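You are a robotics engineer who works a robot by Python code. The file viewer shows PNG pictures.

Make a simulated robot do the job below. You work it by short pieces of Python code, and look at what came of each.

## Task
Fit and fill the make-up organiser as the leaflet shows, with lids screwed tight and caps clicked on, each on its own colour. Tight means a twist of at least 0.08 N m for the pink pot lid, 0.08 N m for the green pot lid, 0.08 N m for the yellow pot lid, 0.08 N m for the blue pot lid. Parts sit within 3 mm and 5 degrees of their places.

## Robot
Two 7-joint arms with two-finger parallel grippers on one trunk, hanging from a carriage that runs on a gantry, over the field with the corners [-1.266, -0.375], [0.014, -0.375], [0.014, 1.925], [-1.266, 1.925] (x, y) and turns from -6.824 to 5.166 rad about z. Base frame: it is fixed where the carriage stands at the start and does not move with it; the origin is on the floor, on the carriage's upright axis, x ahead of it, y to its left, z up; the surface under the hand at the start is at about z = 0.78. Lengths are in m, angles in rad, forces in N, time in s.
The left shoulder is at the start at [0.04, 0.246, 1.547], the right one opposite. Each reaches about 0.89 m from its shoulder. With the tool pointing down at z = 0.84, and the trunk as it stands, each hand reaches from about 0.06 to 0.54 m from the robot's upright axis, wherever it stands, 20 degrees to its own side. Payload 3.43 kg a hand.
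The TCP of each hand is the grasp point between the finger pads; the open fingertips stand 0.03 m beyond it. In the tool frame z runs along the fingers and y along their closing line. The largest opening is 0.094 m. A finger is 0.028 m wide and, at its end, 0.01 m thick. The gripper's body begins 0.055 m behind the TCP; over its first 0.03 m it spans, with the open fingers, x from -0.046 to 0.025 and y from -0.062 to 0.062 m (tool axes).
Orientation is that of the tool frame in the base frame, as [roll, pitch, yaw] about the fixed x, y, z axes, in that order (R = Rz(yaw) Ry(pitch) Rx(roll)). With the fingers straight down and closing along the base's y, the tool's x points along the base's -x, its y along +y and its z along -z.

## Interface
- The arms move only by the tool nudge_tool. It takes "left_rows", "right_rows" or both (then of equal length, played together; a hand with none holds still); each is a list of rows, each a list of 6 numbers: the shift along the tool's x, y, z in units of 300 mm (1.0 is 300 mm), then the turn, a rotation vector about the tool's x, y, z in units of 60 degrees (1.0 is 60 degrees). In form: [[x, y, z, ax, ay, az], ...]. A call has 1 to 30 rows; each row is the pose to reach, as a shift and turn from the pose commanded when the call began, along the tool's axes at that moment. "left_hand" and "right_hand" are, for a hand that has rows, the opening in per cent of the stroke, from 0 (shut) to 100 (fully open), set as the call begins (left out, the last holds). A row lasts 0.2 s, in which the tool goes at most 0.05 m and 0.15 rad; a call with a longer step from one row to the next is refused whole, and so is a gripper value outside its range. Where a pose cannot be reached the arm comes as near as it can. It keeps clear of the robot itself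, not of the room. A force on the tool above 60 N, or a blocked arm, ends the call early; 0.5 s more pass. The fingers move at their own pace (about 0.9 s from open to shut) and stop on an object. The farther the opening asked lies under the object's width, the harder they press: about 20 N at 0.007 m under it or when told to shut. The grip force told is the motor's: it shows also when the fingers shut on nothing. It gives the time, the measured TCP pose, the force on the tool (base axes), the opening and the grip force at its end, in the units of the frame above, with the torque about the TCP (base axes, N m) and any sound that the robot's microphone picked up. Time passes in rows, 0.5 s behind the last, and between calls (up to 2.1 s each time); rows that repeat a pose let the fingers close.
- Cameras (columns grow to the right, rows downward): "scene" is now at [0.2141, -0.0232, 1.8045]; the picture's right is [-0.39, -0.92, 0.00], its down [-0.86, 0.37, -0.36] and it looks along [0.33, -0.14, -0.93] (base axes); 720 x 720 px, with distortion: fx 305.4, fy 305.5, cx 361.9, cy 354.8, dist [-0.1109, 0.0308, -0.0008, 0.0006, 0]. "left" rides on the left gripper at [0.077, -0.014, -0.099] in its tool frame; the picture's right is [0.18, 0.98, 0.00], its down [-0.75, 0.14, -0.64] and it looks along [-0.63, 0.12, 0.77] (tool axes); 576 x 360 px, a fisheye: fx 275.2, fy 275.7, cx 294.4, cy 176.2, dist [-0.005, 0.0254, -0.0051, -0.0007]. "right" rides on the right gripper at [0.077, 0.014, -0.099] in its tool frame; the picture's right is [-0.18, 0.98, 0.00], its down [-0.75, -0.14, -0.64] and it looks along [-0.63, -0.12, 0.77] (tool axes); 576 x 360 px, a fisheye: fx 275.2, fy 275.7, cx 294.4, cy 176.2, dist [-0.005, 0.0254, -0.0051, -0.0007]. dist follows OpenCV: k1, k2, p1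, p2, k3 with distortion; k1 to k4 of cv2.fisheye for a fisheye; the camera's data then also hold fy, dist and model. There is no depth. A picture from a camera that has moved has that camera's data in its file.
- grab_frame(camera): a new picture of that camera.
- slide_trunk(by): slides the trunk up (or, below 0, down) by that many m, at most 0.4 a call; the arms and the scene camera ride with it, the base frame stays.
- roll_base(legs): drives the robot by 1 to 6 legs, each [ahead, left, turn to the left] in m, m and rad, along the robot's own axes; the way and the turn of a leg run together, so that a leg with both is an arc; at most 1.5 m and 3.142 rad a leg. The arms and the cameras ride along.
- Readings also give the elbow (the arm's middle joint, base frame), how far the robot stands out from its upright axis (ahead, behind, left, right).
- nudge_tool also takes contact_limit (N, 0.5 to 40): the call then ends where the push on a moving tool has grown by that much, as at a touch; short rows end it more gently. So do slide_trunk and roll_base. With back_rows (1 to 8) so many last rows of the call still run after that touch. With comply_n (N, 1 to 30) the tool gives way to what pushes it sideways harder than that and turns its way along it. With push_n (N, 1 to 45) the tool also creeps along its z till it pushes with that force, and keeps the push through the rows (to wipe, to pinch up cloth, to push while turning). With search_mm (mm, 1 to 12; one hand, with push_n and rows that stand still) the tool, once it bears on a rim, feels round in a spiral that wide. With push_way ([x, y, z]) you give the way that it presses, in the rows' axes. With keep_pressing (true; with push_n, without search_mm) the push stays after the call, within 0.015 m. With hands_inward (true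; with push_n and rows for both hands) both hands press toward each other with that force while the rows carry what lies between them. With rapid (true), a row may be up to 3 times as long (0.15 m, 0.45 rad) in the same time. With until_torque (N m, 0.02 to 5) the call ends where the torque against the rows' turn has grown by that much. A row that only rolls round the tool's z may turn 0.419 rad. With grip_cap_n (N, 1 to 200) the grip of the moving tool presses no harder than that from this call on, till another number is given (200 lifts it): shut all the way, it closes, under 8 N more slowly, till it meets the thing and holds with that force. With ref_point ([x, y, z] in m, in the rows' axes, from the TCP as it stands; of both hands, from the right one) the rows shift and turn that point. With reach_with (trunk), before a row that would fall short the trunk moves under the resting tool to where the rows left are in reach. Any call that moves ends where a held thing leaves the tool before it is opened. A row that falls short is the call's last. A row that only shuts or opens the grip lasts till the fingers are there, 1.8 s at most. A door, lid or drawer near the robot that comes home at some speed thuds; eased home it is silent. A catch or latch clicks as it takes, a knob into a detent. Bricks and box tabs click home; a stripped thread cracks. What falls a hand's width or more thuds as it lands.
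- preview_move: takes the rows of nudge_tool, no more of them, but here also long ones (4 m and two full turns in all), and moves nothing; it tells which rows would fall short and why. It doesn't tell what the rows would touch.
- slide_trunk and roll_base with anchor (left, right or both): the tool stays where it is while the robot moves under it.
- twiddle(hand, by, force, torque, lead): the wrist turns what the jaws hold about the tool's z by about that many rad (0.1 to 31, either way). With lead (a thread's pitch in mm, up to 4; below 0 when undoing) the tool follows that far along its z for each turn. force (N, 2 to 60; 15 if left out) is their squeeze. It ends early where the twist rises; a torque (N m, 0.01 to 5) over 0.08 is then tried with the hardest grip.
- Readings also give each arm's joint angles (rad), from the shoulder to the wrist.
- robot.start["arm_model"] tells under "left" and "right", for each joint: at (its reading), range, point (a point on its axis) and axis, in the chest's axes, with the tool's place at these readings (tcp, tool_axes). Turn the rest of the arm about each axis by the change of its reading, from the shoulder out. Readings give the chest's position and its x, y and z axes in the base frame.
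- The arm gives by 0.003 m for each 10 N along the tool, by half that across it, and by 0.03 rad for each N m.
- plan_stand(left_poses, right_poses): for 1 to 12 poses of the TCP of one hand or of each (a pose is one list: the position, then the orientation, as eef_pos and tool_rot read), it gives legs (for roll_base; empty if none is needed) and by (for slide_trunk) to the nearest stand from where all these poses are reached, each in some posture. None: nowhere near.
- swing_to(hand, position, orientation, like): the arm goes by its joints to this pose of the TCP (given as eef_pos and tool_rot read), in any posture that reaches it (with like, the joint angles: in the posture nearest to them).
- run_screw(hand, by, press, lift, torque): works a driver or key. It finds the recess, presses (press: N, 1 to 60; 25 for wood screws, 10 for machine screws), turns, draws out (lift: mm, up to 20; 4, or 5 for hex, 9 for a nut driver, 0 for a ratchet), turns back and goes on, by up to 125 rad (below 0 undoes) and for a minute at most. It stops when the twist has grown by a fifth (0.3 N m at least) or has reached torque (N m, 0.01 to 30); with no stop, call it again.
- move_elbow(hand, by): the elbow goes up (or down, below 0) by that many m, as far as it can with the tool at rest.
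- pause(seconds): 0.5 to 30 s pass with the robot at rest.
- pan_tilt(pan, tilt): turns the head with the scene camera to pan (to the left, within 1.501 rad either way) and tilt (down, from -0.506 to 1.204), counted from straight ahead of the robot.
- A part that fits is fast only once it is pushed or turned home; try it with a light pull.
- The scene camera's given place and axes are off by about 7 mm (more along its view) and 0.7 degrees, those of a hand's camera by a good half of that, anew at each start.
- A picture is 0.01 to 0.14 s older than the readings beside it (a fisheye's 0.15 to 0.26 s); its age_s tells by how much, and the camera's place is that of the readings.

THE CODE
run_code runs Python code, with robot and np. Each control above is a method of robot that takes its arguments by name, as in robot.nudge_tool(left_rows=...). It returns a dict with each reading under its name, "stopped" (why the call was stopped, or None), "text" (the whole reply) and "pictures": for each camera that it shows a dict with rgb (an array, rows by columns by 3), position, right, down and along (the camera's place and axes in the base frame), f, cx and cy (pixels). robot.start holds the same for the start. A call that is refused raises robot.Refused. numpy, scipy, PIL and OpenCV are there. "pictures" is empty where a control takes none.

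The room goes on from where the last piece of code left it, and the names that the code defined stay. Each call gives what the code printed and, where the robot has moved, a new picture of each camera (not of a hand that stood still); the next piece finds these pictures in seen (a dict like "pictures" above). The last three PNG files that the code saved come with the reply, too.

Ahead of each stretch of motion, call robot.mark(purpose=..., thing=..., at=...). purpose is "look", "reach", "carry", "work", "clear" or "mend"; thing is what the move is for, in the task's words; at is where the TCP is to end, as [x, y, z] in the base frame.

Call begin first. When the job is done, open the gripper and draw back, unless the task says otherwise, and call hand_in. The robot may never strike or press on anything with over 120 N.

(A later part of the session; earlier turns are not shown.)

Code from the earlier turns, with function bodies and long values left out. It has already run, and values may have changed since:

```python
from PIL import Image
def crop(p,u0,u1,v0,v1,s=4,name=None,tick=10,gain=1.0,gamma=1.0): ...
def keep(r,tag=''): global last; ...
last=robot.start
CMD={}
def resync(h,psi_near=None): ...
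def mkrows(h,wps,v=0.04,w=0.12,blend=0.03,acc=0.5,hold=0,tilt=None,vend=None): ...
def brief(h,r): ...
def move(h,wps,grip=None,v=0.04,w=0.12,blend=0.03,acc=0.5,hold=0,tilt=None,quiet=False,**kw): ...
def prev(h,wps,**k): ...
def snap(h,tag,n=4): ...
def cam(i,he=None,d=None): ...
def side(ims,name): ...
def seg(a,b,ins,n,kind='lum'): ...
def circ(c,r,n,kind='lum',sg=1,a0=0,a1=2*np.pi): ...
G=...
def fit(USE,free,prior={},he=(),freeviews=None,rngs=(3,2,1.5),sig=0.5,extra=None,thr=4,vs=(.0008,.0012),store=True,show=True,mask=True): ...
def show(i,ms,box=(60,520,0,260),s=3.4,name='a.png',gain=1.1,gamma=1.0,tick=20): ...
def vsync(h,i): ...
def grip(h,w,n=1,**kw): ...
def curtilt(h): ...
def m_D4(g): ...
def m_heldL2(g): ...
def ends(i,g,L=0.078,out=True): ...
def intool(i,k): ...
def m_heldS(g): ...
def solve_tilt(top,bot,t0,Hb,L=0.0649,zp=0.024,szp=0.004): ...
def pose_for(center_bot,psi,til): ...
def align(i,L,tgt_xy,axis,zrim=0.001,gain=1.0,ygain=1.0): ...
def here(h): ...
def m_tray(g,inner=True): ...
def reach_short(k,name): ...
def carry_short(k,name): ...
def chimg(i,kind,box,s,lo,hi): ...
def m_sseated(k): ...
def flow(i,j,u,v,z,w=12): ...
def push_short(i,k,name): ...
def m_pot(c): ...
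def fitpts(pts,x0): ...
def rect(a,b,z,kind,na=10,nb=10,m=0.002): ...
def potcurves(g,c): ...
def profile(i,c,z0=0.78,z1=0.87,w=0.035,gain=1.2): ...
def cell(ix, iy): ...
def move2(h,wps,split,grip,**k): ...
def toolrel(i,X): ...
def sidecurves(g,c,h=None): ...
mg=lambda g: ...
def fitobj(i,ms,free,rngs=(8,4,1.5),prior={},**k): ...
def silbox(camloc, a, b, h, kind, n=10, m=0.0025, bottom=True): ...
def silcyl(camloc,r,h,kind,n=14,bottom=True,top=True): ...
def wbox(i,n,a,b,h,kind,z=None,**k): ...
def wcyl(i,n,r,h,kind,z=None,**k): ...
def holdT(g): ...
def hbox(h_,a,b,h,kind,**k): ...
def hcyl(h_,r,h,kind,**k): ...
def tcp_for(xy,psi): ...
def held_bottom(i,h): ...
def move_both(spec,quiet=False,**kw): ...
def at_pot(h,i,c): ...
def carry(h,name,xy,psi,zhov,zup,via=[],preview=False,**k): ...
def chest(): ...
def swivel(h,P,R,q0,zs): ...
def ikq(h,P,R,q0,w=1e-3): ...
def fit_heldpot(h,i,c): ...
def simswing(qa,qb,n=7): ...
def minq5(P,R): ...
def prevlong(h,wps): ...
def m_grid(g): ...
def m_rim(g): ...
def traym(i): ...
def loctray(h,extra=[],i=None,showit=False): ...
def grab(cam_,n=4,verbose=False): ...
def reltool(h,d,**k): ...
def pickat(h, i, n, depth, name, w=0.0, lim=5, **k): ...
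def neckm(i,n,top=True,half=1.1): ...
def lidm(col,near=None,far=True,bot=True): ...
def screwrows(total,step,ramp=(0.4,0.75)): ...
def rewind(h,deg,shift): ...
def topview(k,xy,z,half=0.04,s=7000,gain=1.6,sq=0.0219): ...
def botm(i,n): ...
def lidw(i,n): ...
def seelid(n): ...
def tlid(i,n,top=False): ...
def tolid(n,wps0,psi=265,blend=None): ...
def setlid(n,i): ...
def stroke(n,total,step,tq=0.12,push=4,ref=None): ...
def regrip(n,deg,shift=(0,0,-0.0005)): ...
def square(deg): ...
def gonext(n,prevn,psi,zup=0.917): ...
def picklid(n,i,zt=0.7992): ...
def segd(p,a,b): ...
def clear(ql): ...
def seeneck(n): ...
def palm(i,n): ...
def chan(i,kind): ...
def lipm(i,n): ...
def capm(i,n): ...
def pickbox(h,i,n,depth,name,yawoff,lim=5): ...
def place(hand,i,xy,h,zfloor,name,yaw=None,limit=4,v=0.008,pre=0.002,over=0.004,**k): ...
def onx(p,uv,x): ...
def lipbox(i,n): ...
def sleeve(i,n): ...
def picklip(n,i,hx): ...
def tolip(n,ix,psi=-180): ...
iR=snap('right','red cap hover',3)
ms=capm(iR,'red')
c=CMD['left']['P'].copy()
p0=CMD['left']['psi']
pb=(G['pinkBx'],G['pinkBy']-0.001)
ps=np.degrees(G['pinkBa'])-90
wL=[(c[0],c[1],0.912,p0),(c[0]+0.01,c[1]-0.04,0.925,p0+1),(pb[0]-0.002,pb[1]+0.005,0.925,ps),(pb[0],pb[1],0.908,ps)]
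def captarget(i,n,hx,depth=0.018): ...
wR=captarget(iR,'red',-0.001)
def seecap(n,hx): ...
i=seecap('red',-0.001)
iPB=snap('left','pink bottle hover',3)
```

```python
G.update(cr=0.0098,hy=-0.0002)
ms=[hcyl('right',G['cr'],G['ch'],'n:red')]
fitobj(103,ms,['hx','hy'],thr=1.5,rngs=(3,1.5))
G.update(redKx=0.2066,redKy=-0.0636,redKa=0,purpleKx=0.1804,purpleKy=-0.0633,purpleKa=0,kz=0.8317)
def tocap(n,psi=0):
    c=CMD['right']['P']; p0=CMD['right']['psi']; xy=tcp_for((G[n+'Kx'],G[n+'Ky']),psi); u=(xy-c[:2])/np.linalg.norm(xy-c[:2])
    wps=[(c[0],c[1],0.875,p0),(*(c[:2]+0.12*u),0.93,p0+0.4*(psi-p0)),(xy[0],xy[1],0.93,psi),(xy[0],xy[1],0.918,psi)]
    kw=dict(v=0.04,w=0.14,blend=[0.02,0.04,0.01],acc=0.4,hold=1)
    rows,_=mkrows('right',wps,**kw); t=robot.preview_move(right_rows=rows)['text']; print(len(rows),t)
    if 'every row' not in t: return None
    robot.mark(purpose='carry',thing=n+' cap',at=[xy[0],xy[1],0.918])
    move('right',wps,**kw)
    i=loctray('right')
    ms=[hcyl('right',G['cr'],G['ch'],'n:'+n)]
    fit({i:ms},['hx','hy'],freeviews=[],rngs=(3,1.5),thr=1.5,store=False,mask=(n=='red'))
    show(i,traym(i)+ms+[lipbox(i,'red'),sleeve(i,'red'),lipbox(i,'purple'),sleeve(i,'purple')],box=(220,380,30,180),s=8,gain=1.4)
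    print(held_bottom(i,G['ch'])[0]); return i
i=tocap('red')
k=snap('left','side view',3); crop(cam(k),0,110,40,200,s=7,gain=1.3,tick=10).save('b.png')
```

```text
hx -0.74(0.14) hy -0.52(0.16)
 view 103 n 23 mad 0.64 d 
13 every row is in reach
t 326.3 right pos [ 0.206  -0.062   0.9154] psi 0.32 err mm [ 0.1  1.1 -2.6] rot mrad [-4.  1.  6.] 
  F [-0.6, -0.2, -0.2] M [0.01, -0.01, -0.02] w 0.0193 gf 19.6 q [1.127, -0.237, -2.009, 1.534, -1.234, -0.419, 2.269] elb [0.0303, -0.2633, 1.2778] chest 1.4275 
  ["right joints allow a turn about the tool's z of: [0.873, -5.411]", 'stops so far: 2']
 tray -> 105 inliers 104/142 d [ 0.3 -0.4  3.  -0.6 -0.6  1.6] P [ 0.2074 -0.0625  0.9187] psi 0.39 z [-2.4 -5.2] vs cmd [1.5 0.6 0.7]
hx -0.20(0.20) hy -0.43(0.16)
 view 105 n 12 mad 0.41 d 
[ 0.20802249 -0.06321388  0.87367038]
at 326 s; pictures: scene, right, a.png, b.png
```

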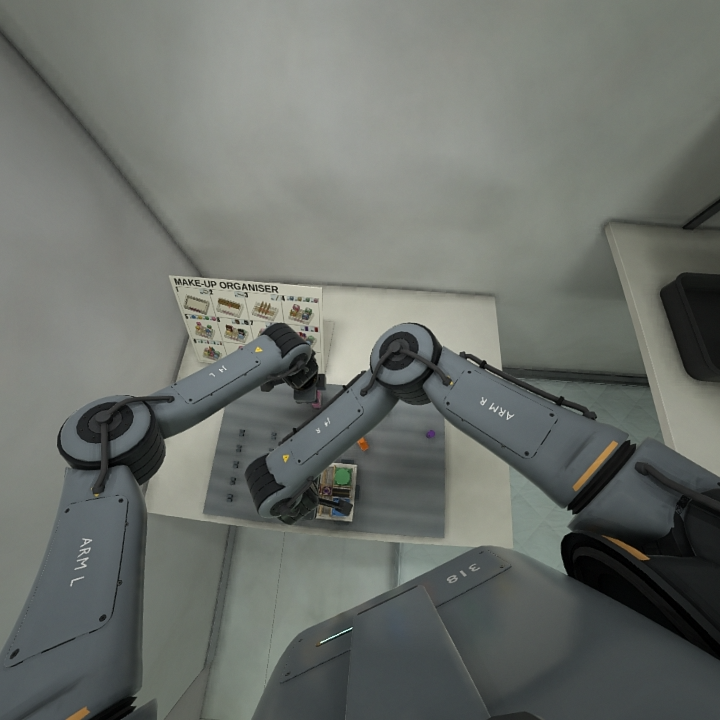

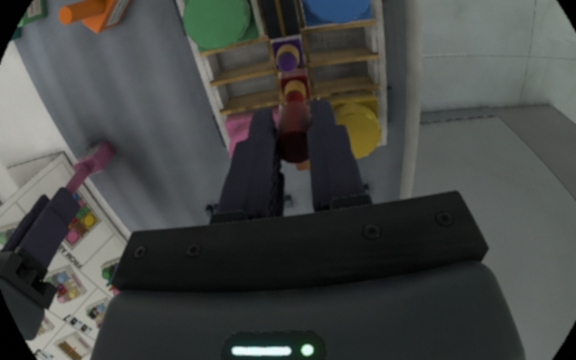

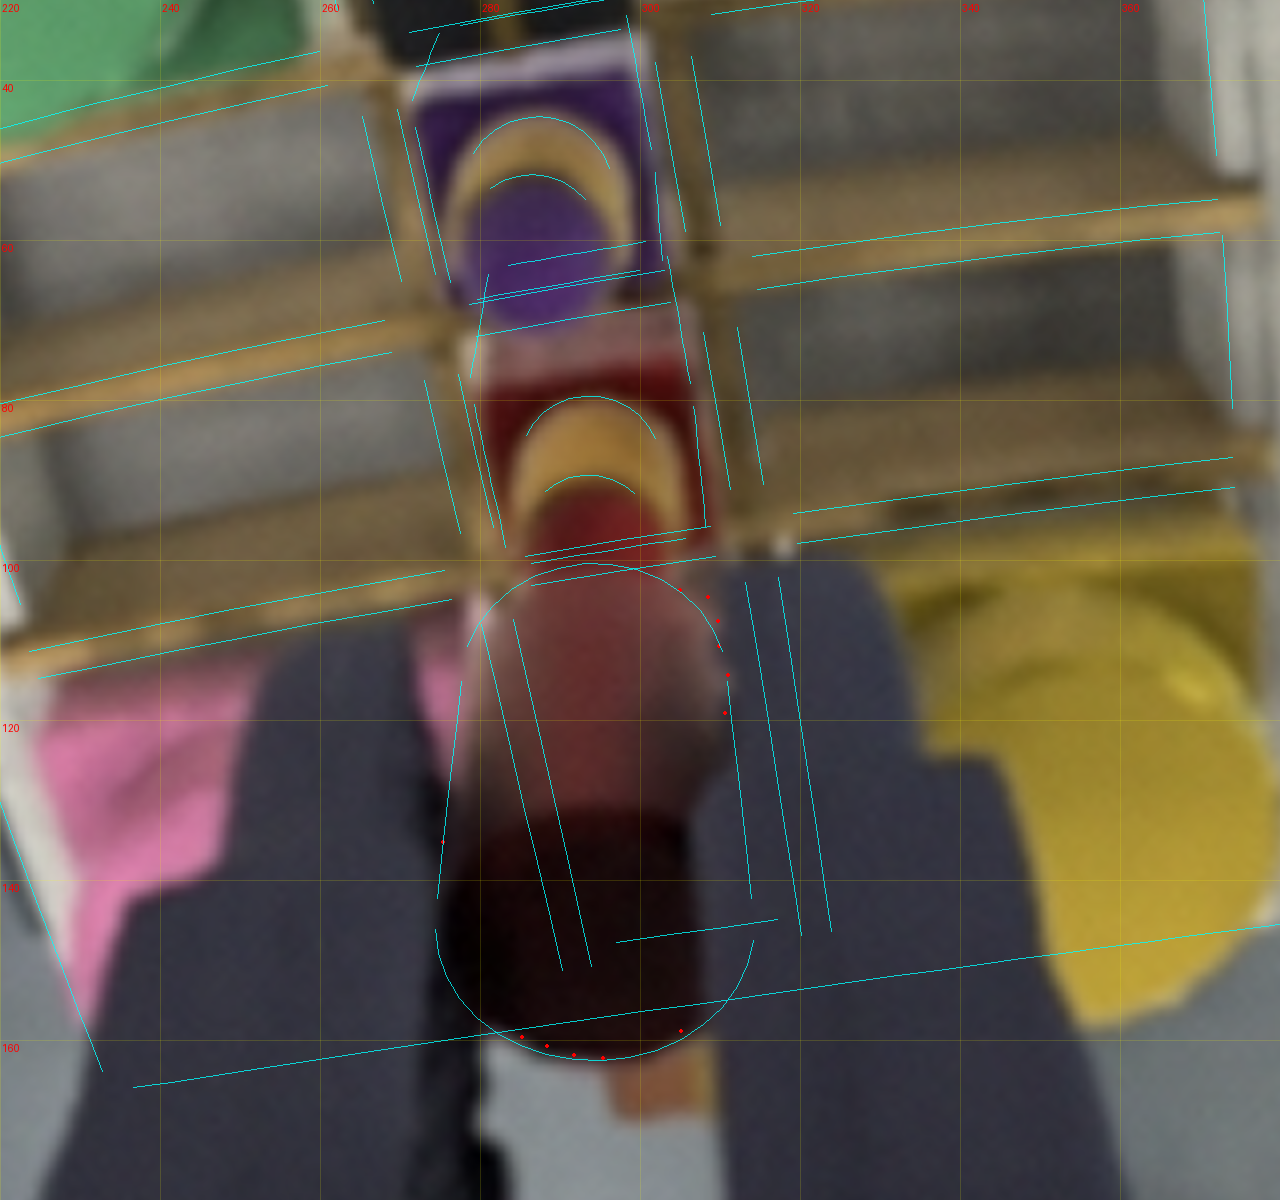

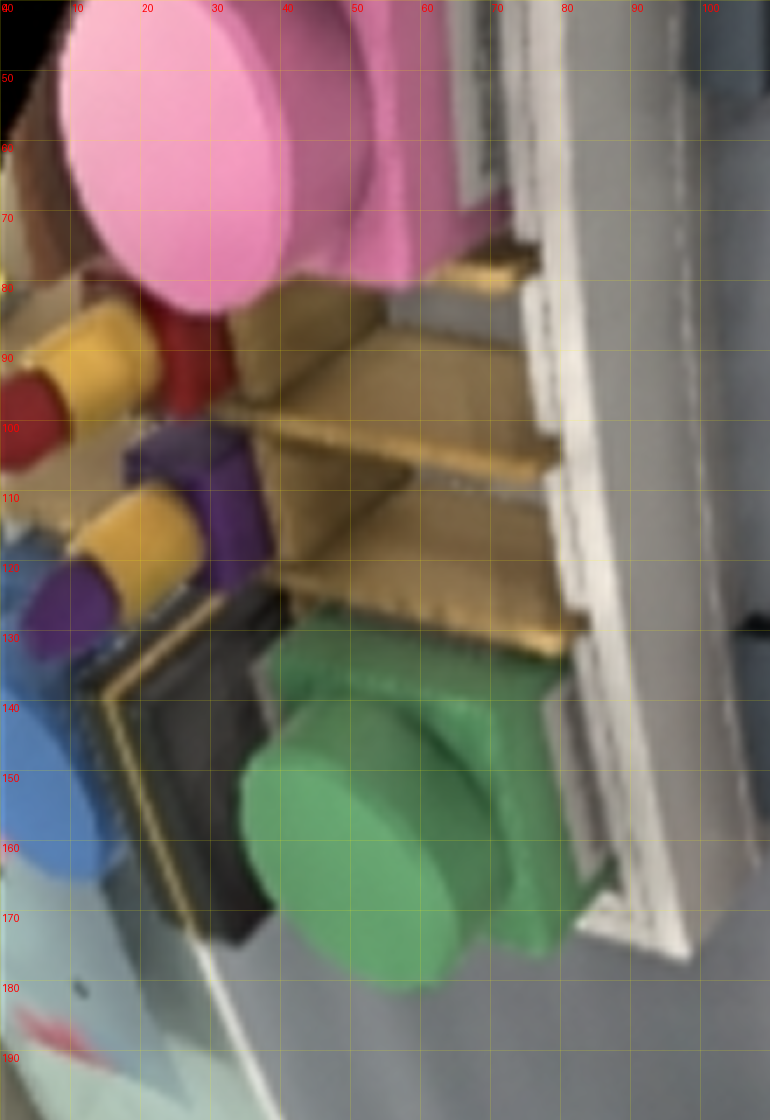

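```python
def sleeve2(i,n):
    d=cam(i)['position'][:2]-[G[n+'Kx'],G[n+'Ky']]; a0=np.arctan2(d[1],d[0]); kind=(0.,1.,0.)
    def f(g):
        P=np.array([g[n+'Kx'],g[n+'Ky'],g['kz']]); cs=[circ(P,g['slr'],14,kind,a0=a0-1.4,a1=a0+1.6)]
        for s in (1,-1):
            e=np.array([np.cos(a0+s*1.5),np.sin(a0+s*1.5),0]); cs.append(seg(P+g['slr']*e+[0,0,.003],P+g['slr']*e+[0,0,.013],-e,5,kind))
        return cs
    return f
G['slr']=0.007
U={105:[sleeve2(105,'red'),sleeve2(105,'purple')],100:[sleeve2(100,'red')],101:[sleeve2(101,'red')]}
fit(U,['redKx','redKy','purpleKx','purpleKy','slr','kz'],prior={'kz':(0.8317,0.001)},freeviews=[],rngs=(3,2,1.5),thr=3,mask=False)
show(105,U[105],box=(250,340,35,115),s=10,gain=1.4,name='b.png')
G['hx']=-0.0009
r=place('right',105,(G['redKx'],G['redKy']),G['ch'],G['kz'],'red cap',limit=4,v=0.006,pre=0.005,over=0.003)
i=loctray('right'); print(held_bottom(i,G['ch'])[0])
ms=[hcyl('right',G['cr'],G['ch'],'n:red')]
show(i,ms+[sleeve2(i,'purple')],box=(220,380,30,180),s=8,gain=1.5)
k=snap('left','side view',3); crop(cam(k),0,80,60,150,s=9,gain=1.3,tick=10).save('c.png')
```

```text
redKx 207.24(0.08) redKy -63.01(0.05) purpleKx 180.60(0.14) purpleKy -63.05(0.10) slr 7.42(0.05) kz 833.73(0.28)
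 view 105 n 47 mad 0.12 d 
 view 100 n 24 mad 0.08 d 
 view 101 n 24 mad 0.11 d 
bottom [ 0.2082 -0.0632  0.8737] correct [ -0.9   0.2 -39.9] yaw 0.00 up axis [   2.    5. 1000.]
t 329.1 right pos [ 0.2046 -0.0629  0.8802] psi 0.32 err mm [-0.3 -0.   5.1] rot mrad [-4.  1.  6.] 
  F [0.3, 0.0, 0.9] M [-0.04, -0.01, -0.02] w 0.0193 gf 19.7 q [1.075, -0.246, -2.07, 1.445, -1.148, -0.433, 2.192] elb [0.0251, -0.257, 1.2604] chest 1.4258 
  ["right joints allow a turn about the tool's z of: [1.047, -5.411]", 'heard: snap', 'stops so far: 2', "stopped in row 11 (right hand): the force on the tool changed by as much as was asked; the commanded pose now lies on the row's line, as far along as the tool got"]
 tray -> 107 inliers 89/107 d [-0.1 -1.  -1.  -1.2 -0.9  1.8] P [ 0.2051 -0.0633  0.879 ] psi 0.44 z [-1.3 -5.1] vs cmd [ 0.5 -0.4 -1.2]
[ 0.20598967 -0.06406605  0.83389864]
at 329 s; pictures: scene, right, b.png, a.png, c.png
```

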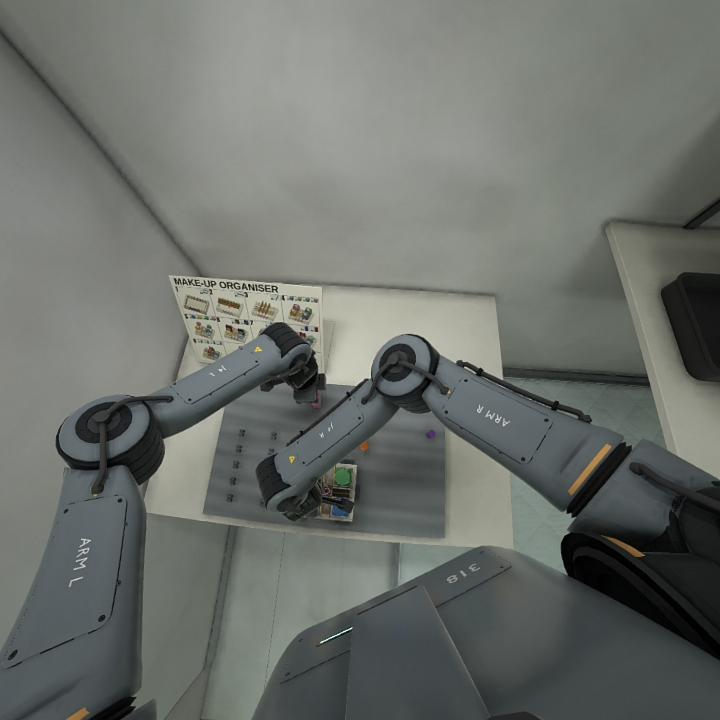

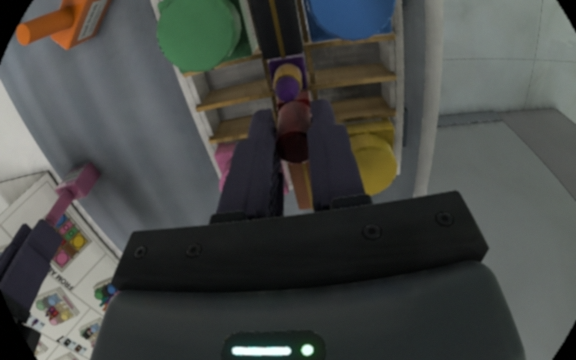

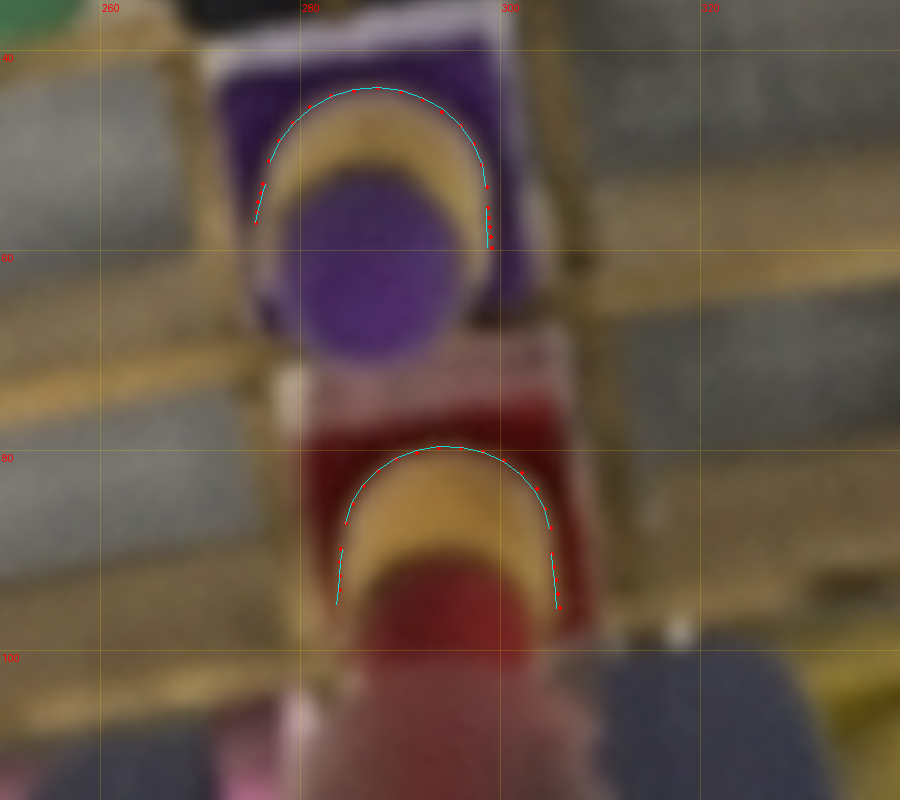

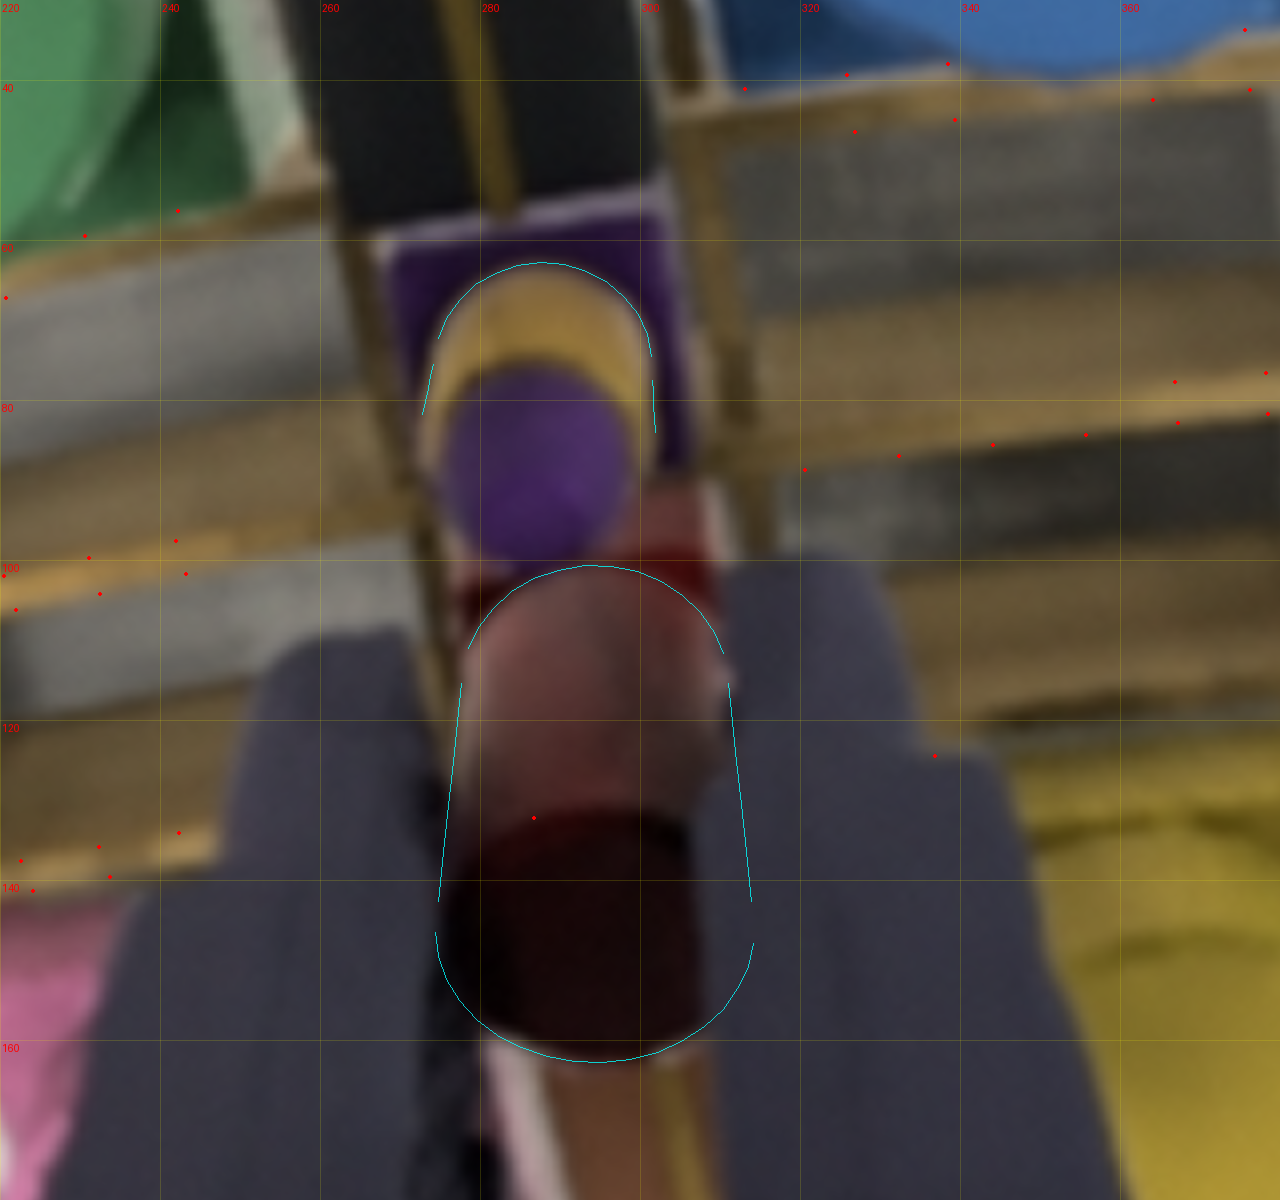

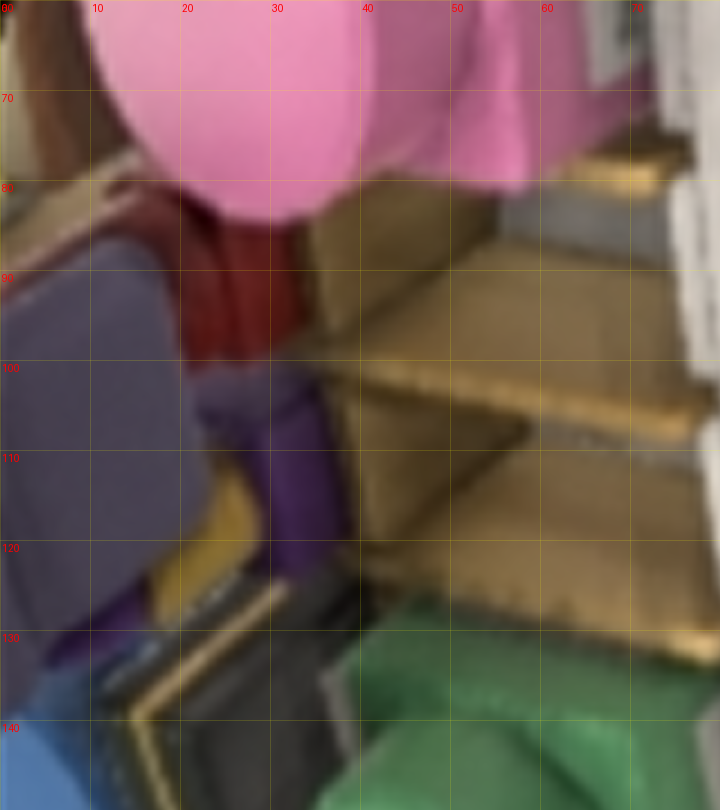

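```python
def presspull(n):
    robot.mark(purpose='work',thing=n+' cap',at=list(CMD['right']['P']))
    P0=CMD['right']['P'].copy()
    r=keep(robot.nudge_tool(right_rows=[[0,0,x/0.3,0,0,0] for x in (0.0015,0.003,0.0035)],contact_limit=12),'right'); brief('right',r); resync('right')
    if not r['stopped']: CMD['right']['P']=P0-[0,0,0.0035]
    move('right',[(*(P0+[0,0,0.0045]),CMD['right']['psi'])],v=0.005,acc=0.7,tilt=curtilt('right'),hold=1)
    return loctray('right')
j=presspull('red'); print(held_bottom(j,G['ch'])[0])
k2=snap('left','side view',3)
side([crop(cam(k),0,60,70,130,s=10,gain=1.5,tick=10),crop(cam(k2),0,60,70,130,s=10,gain=1.5,tick=10)],'b.png')
side([crop(cam(i),260,330,70,140,s=10,gain=1.6,tick=10),crop(cam(j),260,330,70,140,s=10,gain=1.6,tick=10)],'a.png')
```

```text
t 329.9 right pos [ 0.2049 -0.0625  0.88  ] psi 0.32 err mm [ 0.3  0.4 -0.2] rot mrad [-4.  2.  0.] 
  F [-1.1, -0.8, 9.4] M [-0.09, 0.06, -0.03] w 0.0193 gf 20.4 q [1.073, -0.25, -2.07, 1.44, -1.152, -0.433, 2.192] elb [0.0259, -0.2557, 1.2581] chest 1.426 
  ["right joints allow a turn about the tool's z of: [1.047, -5.411]", 'stops so far: 2']
t 330.9 right pos [ 0.204  -0.0632  0.8833] psi 0.32 err mm [-0.6 -0.3 -1.4] rot mrad [ 5. -1. -0.] 
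  F [0.9, 0.1, -0.4] M [-0.02, 0.04, -0.02] w 0.0193 gf 19.9 q [1.08, -0.243, -2.059, 1.457, -1.162, -0.435, 2.203] elb [0.0293, -0.258, 1.2585] chest 1.4259 
  ["right joints allow a turn about the tool's z of: [1.047, -5.411]", 'stops so far: 2']
 tray -> 109 inliers 93/111 d [-0.2  0.  -1.  -1.1 -0.3  1.5] P [ 0.2047 -0.0625  0.8829] psi 0.40 z [-1.4 -5. ] vs cmd [ 0.1  0.4 -1.8]
[ 0.2055575  -0.06324301  0.83780107]
at 331 s; pictures: scene, right, b.png, a.png
```

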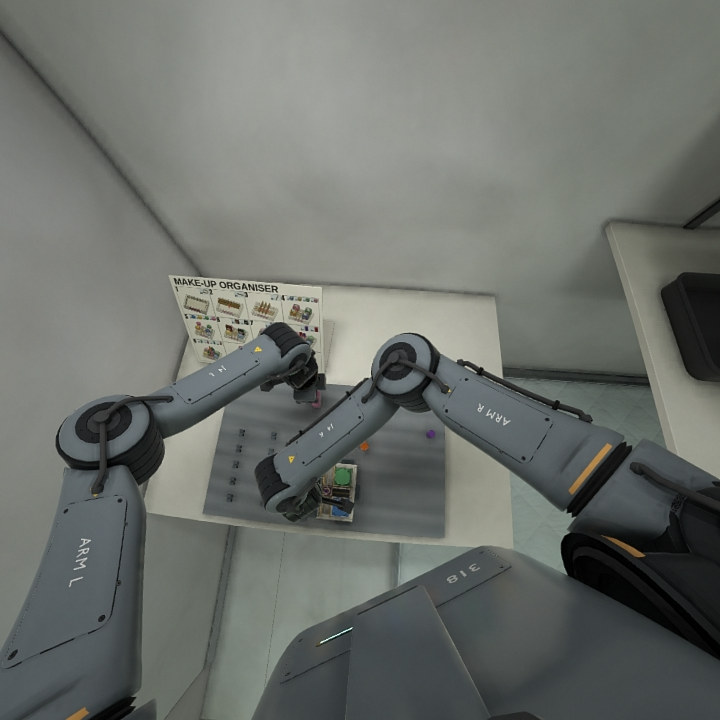

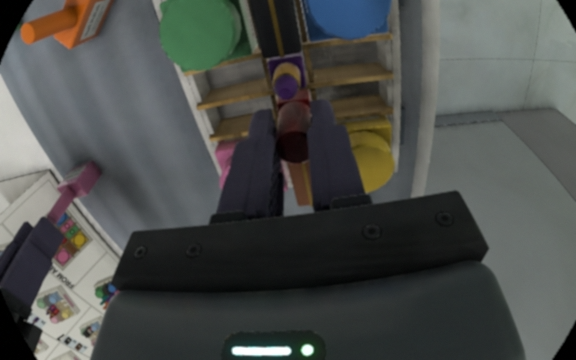

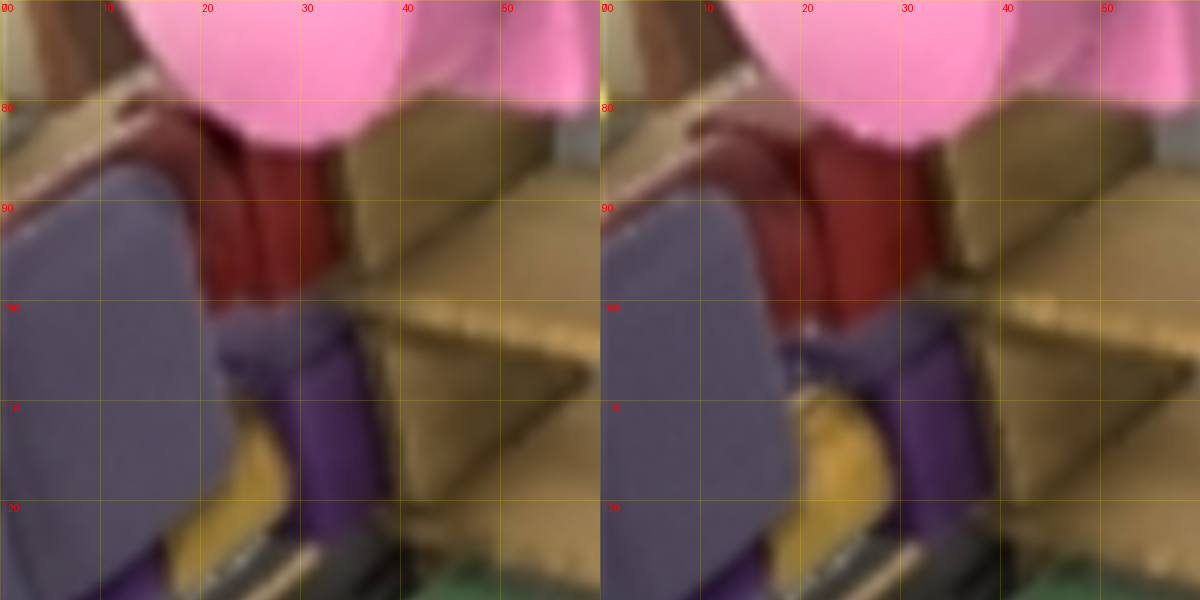

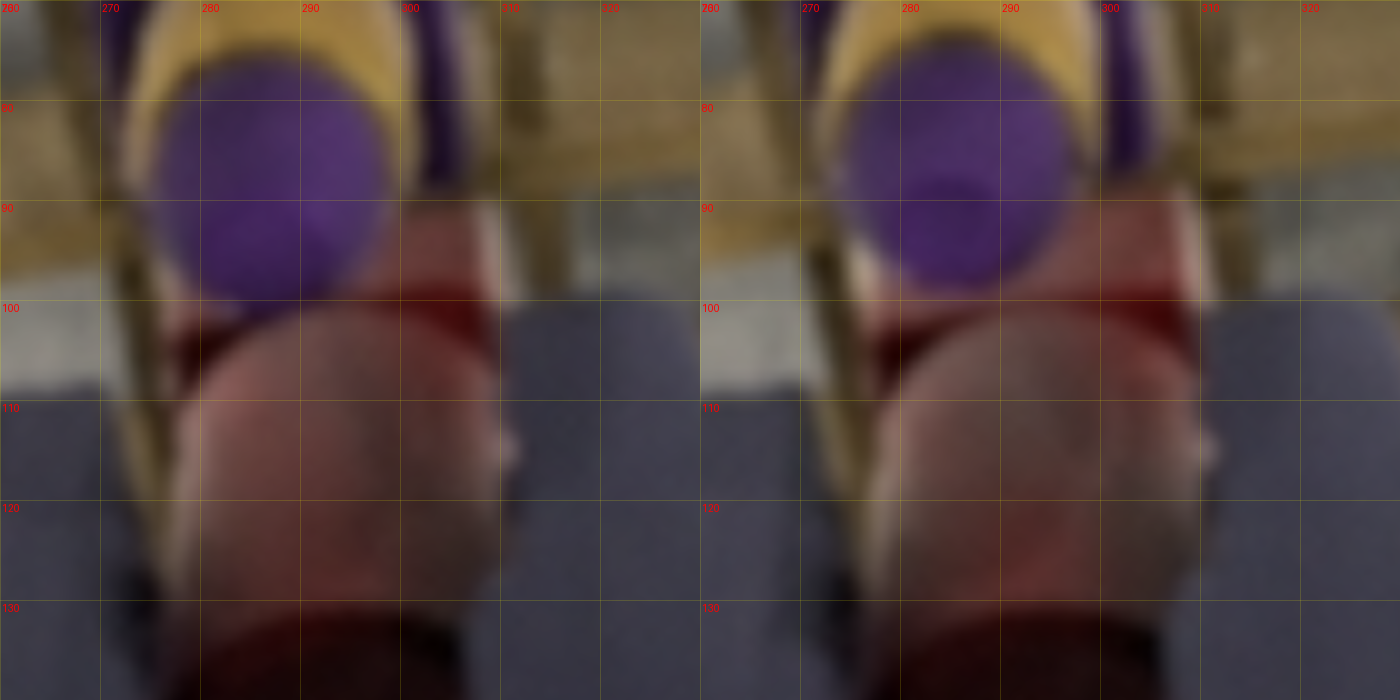

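```python
def setback(n,j,ix):
    B,_=held_bottom(j,G['ch']); e=cell(ix,0)-B[:2]; c=CMD['right']; print('recentre',np.round(e*1e3,1))
    robot.mark(purpose='carry',thing=n+' lipstick',at=list(c['P']+[e[0],e[1],-0.004]))
    r=move('right',[(*(c['P']+[e[0],e[1],-0.0015]),c['psi']),(*(c['P']+[e[0],e[1],-0.008]),c['psi'])],v=0.003,acc=0.6,blend=0.0005,tilt=curtilt('right'),contact_limit=2.5)
    i=loctray('right'); print(held_bottom(i,G['ch'])[0],cell(ix,0)); return i
i=setback('red',j,1)
B=held_bottom(i,G['ch'])[0]
if B[2]<0.8352 and np.abs(B[:2]-cell(1,0)).max()<0.0018:
    vsync('right',i)
    c=CMD['right']['P'].copy(); pc=(G['purpleCx']+0.002,G['purpleCy'])
    wps=[(c[0],c[1],0.915,0),(c[0]-0.04,c[1]-0.02,0.922,0),(pc[0],pc[1],0.91,0),(pc[0],pc[1],0.868,0)]
    kw=dict(v=0.04,w=0.14,blend=[0.008,0.02,0.03],acc=0.45,hold=1)
    rows,_=mkrows('right',wps,**kw); t=robot.preview_move(right_rows=rows)['text']; print(len(rows),t)
    if 'every row' in t:
        robot.mark(purpose='clear',thing='red cap',at=[c[0],c[1],0.915])
        grip('right',0.034)
        robot.mark(purpose='reach',thing='purple cap',at=[pc[0],pc[1],0.868])
        move('right',wps,**kw)
        iR=snap('right','purple cap hover',3); print(iR)
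        G['cr']=0.0094; ms=capm(iR,'purple'); fitobj(iR,ms,['purpleCx','purpleCy'],thr=1.5,mask=False); show(iR,ms,box=(240,360,60,160),s=9,gain=1.5)
```

```text
recentre [1.4 0.1]
t 332.3 right pos [ 0.2054 -0.0625  0.8794] psi 0.32 err mm [-0.6  0.3  2.7] rot mrad [ 5. -1. -0.] 
  F [-0.2, 0.2, 0.3] M [-0.01, 0.0, -0.01] w 0.0193 gf 19.9 q [1.072, -0.248, -2.065, 1.436, -1.152, -0.433, 2.187] elb [0.0274, -0.2559, 1.2567] chest 1.4258 
  ["right joints allow a turn about the tool's z of: [1.047, -5.411]", 'stops so far: 2', "stopped in row 5 (right hand): the force on the tool changed by as much as was asked; the commanded pose now lies on the row's line, as far along as the tool got"]
 tray -> 111 inliers 88/106 d [ 0.3 -0.2 -0.  -0.9 -0.6  2. ] P [ 0.2067 -0.0627  0.879 ] psi 0.44 z [-1.9 -4. ] vs cmd [ 1.3 -0.2 -0.4]
[ 0.20751825 -0.06340715  0.83392761] [ 0.20691162 -0.06316277]
vsync [ 1.3 -0.2 -0.4] [-1.4 -0.1  2. ]
14 every row is in reach
t 333.1 right pos [ 0.2053 -0.0626  0.8794] psi 0.32 err mm [-1.4  0.1  0.4] rot mrad [ 1.  0. -2.] 
  F [0.4, -0.5, 0.5] M [-0.01, 0.06, -0.06] w 0.0342 gf 0.0 q [1.072, -0.248, -2.065, 1.436, -1.152, -0.433, 2.187] elb [0.0274, -0.2559, 1.2567] chest 1.4259 
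  ["right joints allow a turn about the tool's z of: [1.047, -5.411]", 'stops so far: 2']
t 336.4 right pos [-0.0933 -0.2274  0.8683] psi -0.38 err mm [-1.4  0.1  0.3] rot mrad [-4.  1. -7.] 
  F [-0.3, -0.4, 0.3] M [-0.03, -0.02, 0.03] w 0.0342 gf 0.0 q [1.131, 0.806, -2.199, 2.023, -0.768, -0.654, 1.52] elb [-0.2973, -0.3593, 1.3022] chest 1.4257 
  ["right joints allow a turn about the tool's z of: [1.571, -4.712]", 'stops so far: 2']
112
purpleCx -90.78(0.10) purpleCy -231.56(0.08)
 view 112 n 44 mad 0.22 d
at 336 s; pictures: scene, right, a.png
```

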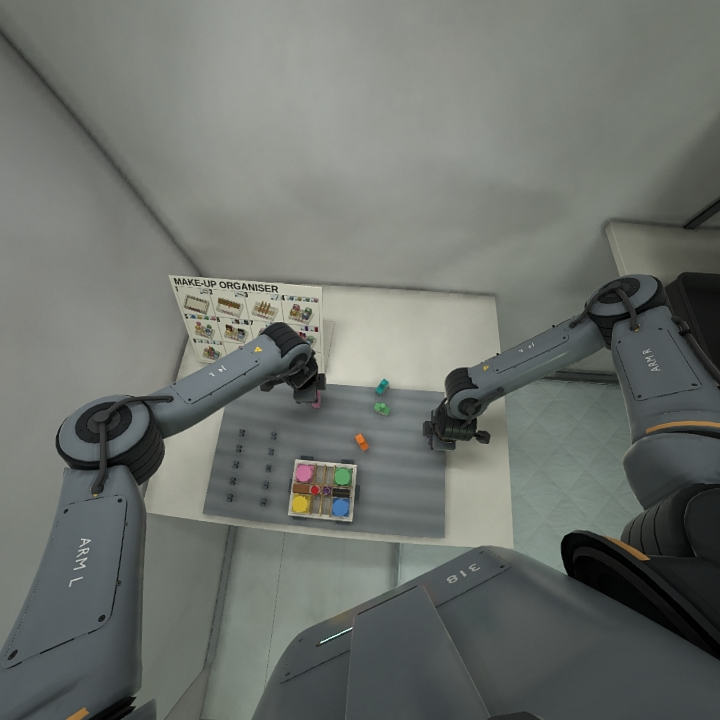

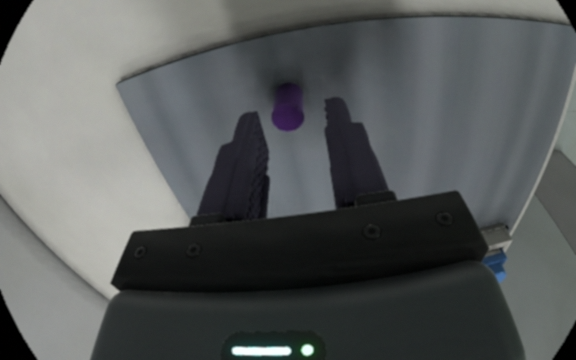

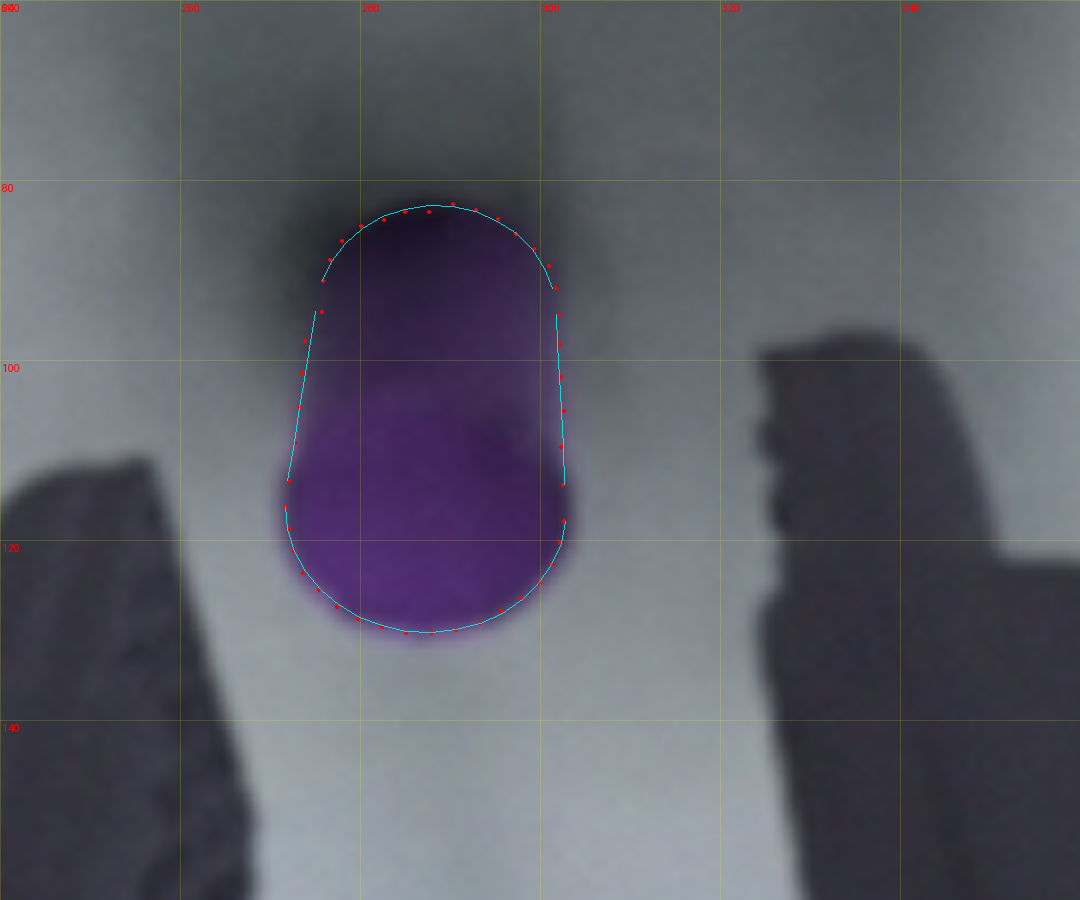

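```python
wR=captarget(iR,'purple',0.0008)
robot.mark(purpose='reach',thing='purple cap',at=list(wR[-1][:3]))
r=move('right',wR,v=0.015,acc=0.5,blend=0.003,contact_limit=4)
if not r['stopped']:
    grip('right',0.0)
    G['cr']=0.0097
    i=seecap('purple',0.0008); Image.open('a.png').save('b.png')
    if abs(last['right_grip_width']-0.0193)<0.001 and abs(G['hx'])<0.003:
        G['hy']=-0.0004
        i=tocap('purple')
```

```text
correct [  2.6  -5.1 -34.9]
t 338.3 right pos [-0.0901 -0.2317  0.8321] psi -0.38 err mm [-0.7  0.9 -1. ] rot mrad [-2.  2. -7.] 
  F [-1.1, 0.7, 0.2] M [-0.01, -0.01, 0.01] w 0.0342 gf 0.1 q [1.028, 0.78, -2.149, 1.899, -0.703, -0.641, 1.421] elb [-0.2958, -0.3515, 1.2806] chest 1.4266 
  ["right joints allow a turn about the tool's z of: [1.745, -4.538]", 'stops so far: 2']
t 339.1 right pos [-0.0899 -0.2322  0.8321] psi -0.38 err mm [-0.5  0.4 -1. ] rot mrad [-4.  2. -7.] 
  F [0.4, -0.4, 0.6] M [-0.03, -0.01, 0.01] w 0.0186 gf 20.3 q [1.028, 0.782, -2.147, 1.897, -0.703, -0.641, 1.419] elb [-0.2958, -0.3515, 1.2806] chest 1.4266 
  ["right joints allow a turn about the tool's z of: [1.745, -4.538]", 'stops so far: 2']
113
hx 1.81(0.41) hy 0.99(0.18) hz 11.21(0.63)
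 view 113 n 29 mad 0.58 d 
14 every row is in reach
t 342.1 right pos [ 0.1805 -0.0615  0.9176] psi -0.38 err mm [-1.9  1.1 -0.4] rot mrad [-4.  2. -7.] 
  F [-0.3, -0.5, 0.0] M [0.02, 0.03, 0.02] w 0.0186 gf 19.1 q [1.147, -0.192, -2.035, 1.639, -1.225, -0.44, 2.335] elb [0.0173, -0.2778, 1.2793] chest 1.4267 
  ["right joints allow a turn about the tool's z of: [0.698, -5.411]", 'stops so far: 2']
 tray -> 114 inliers 112/134 d [ 0.2 -0.5  1.5 -0.8 -0.8  1.8] P [ 0.1818 -0.0624  0.9193] psi -0.20 z [-1.7 -4.6] vs cmd [-0.6  0.2  1.3]
hx 2.31(0.13) hy 0.95(0.15)
 view 114 n 17 mad 0.27 d 
[ 0.17988784 -0.06302366  0.87477749]
at 342 s; pictures: scene, right, b.png, a.png
```

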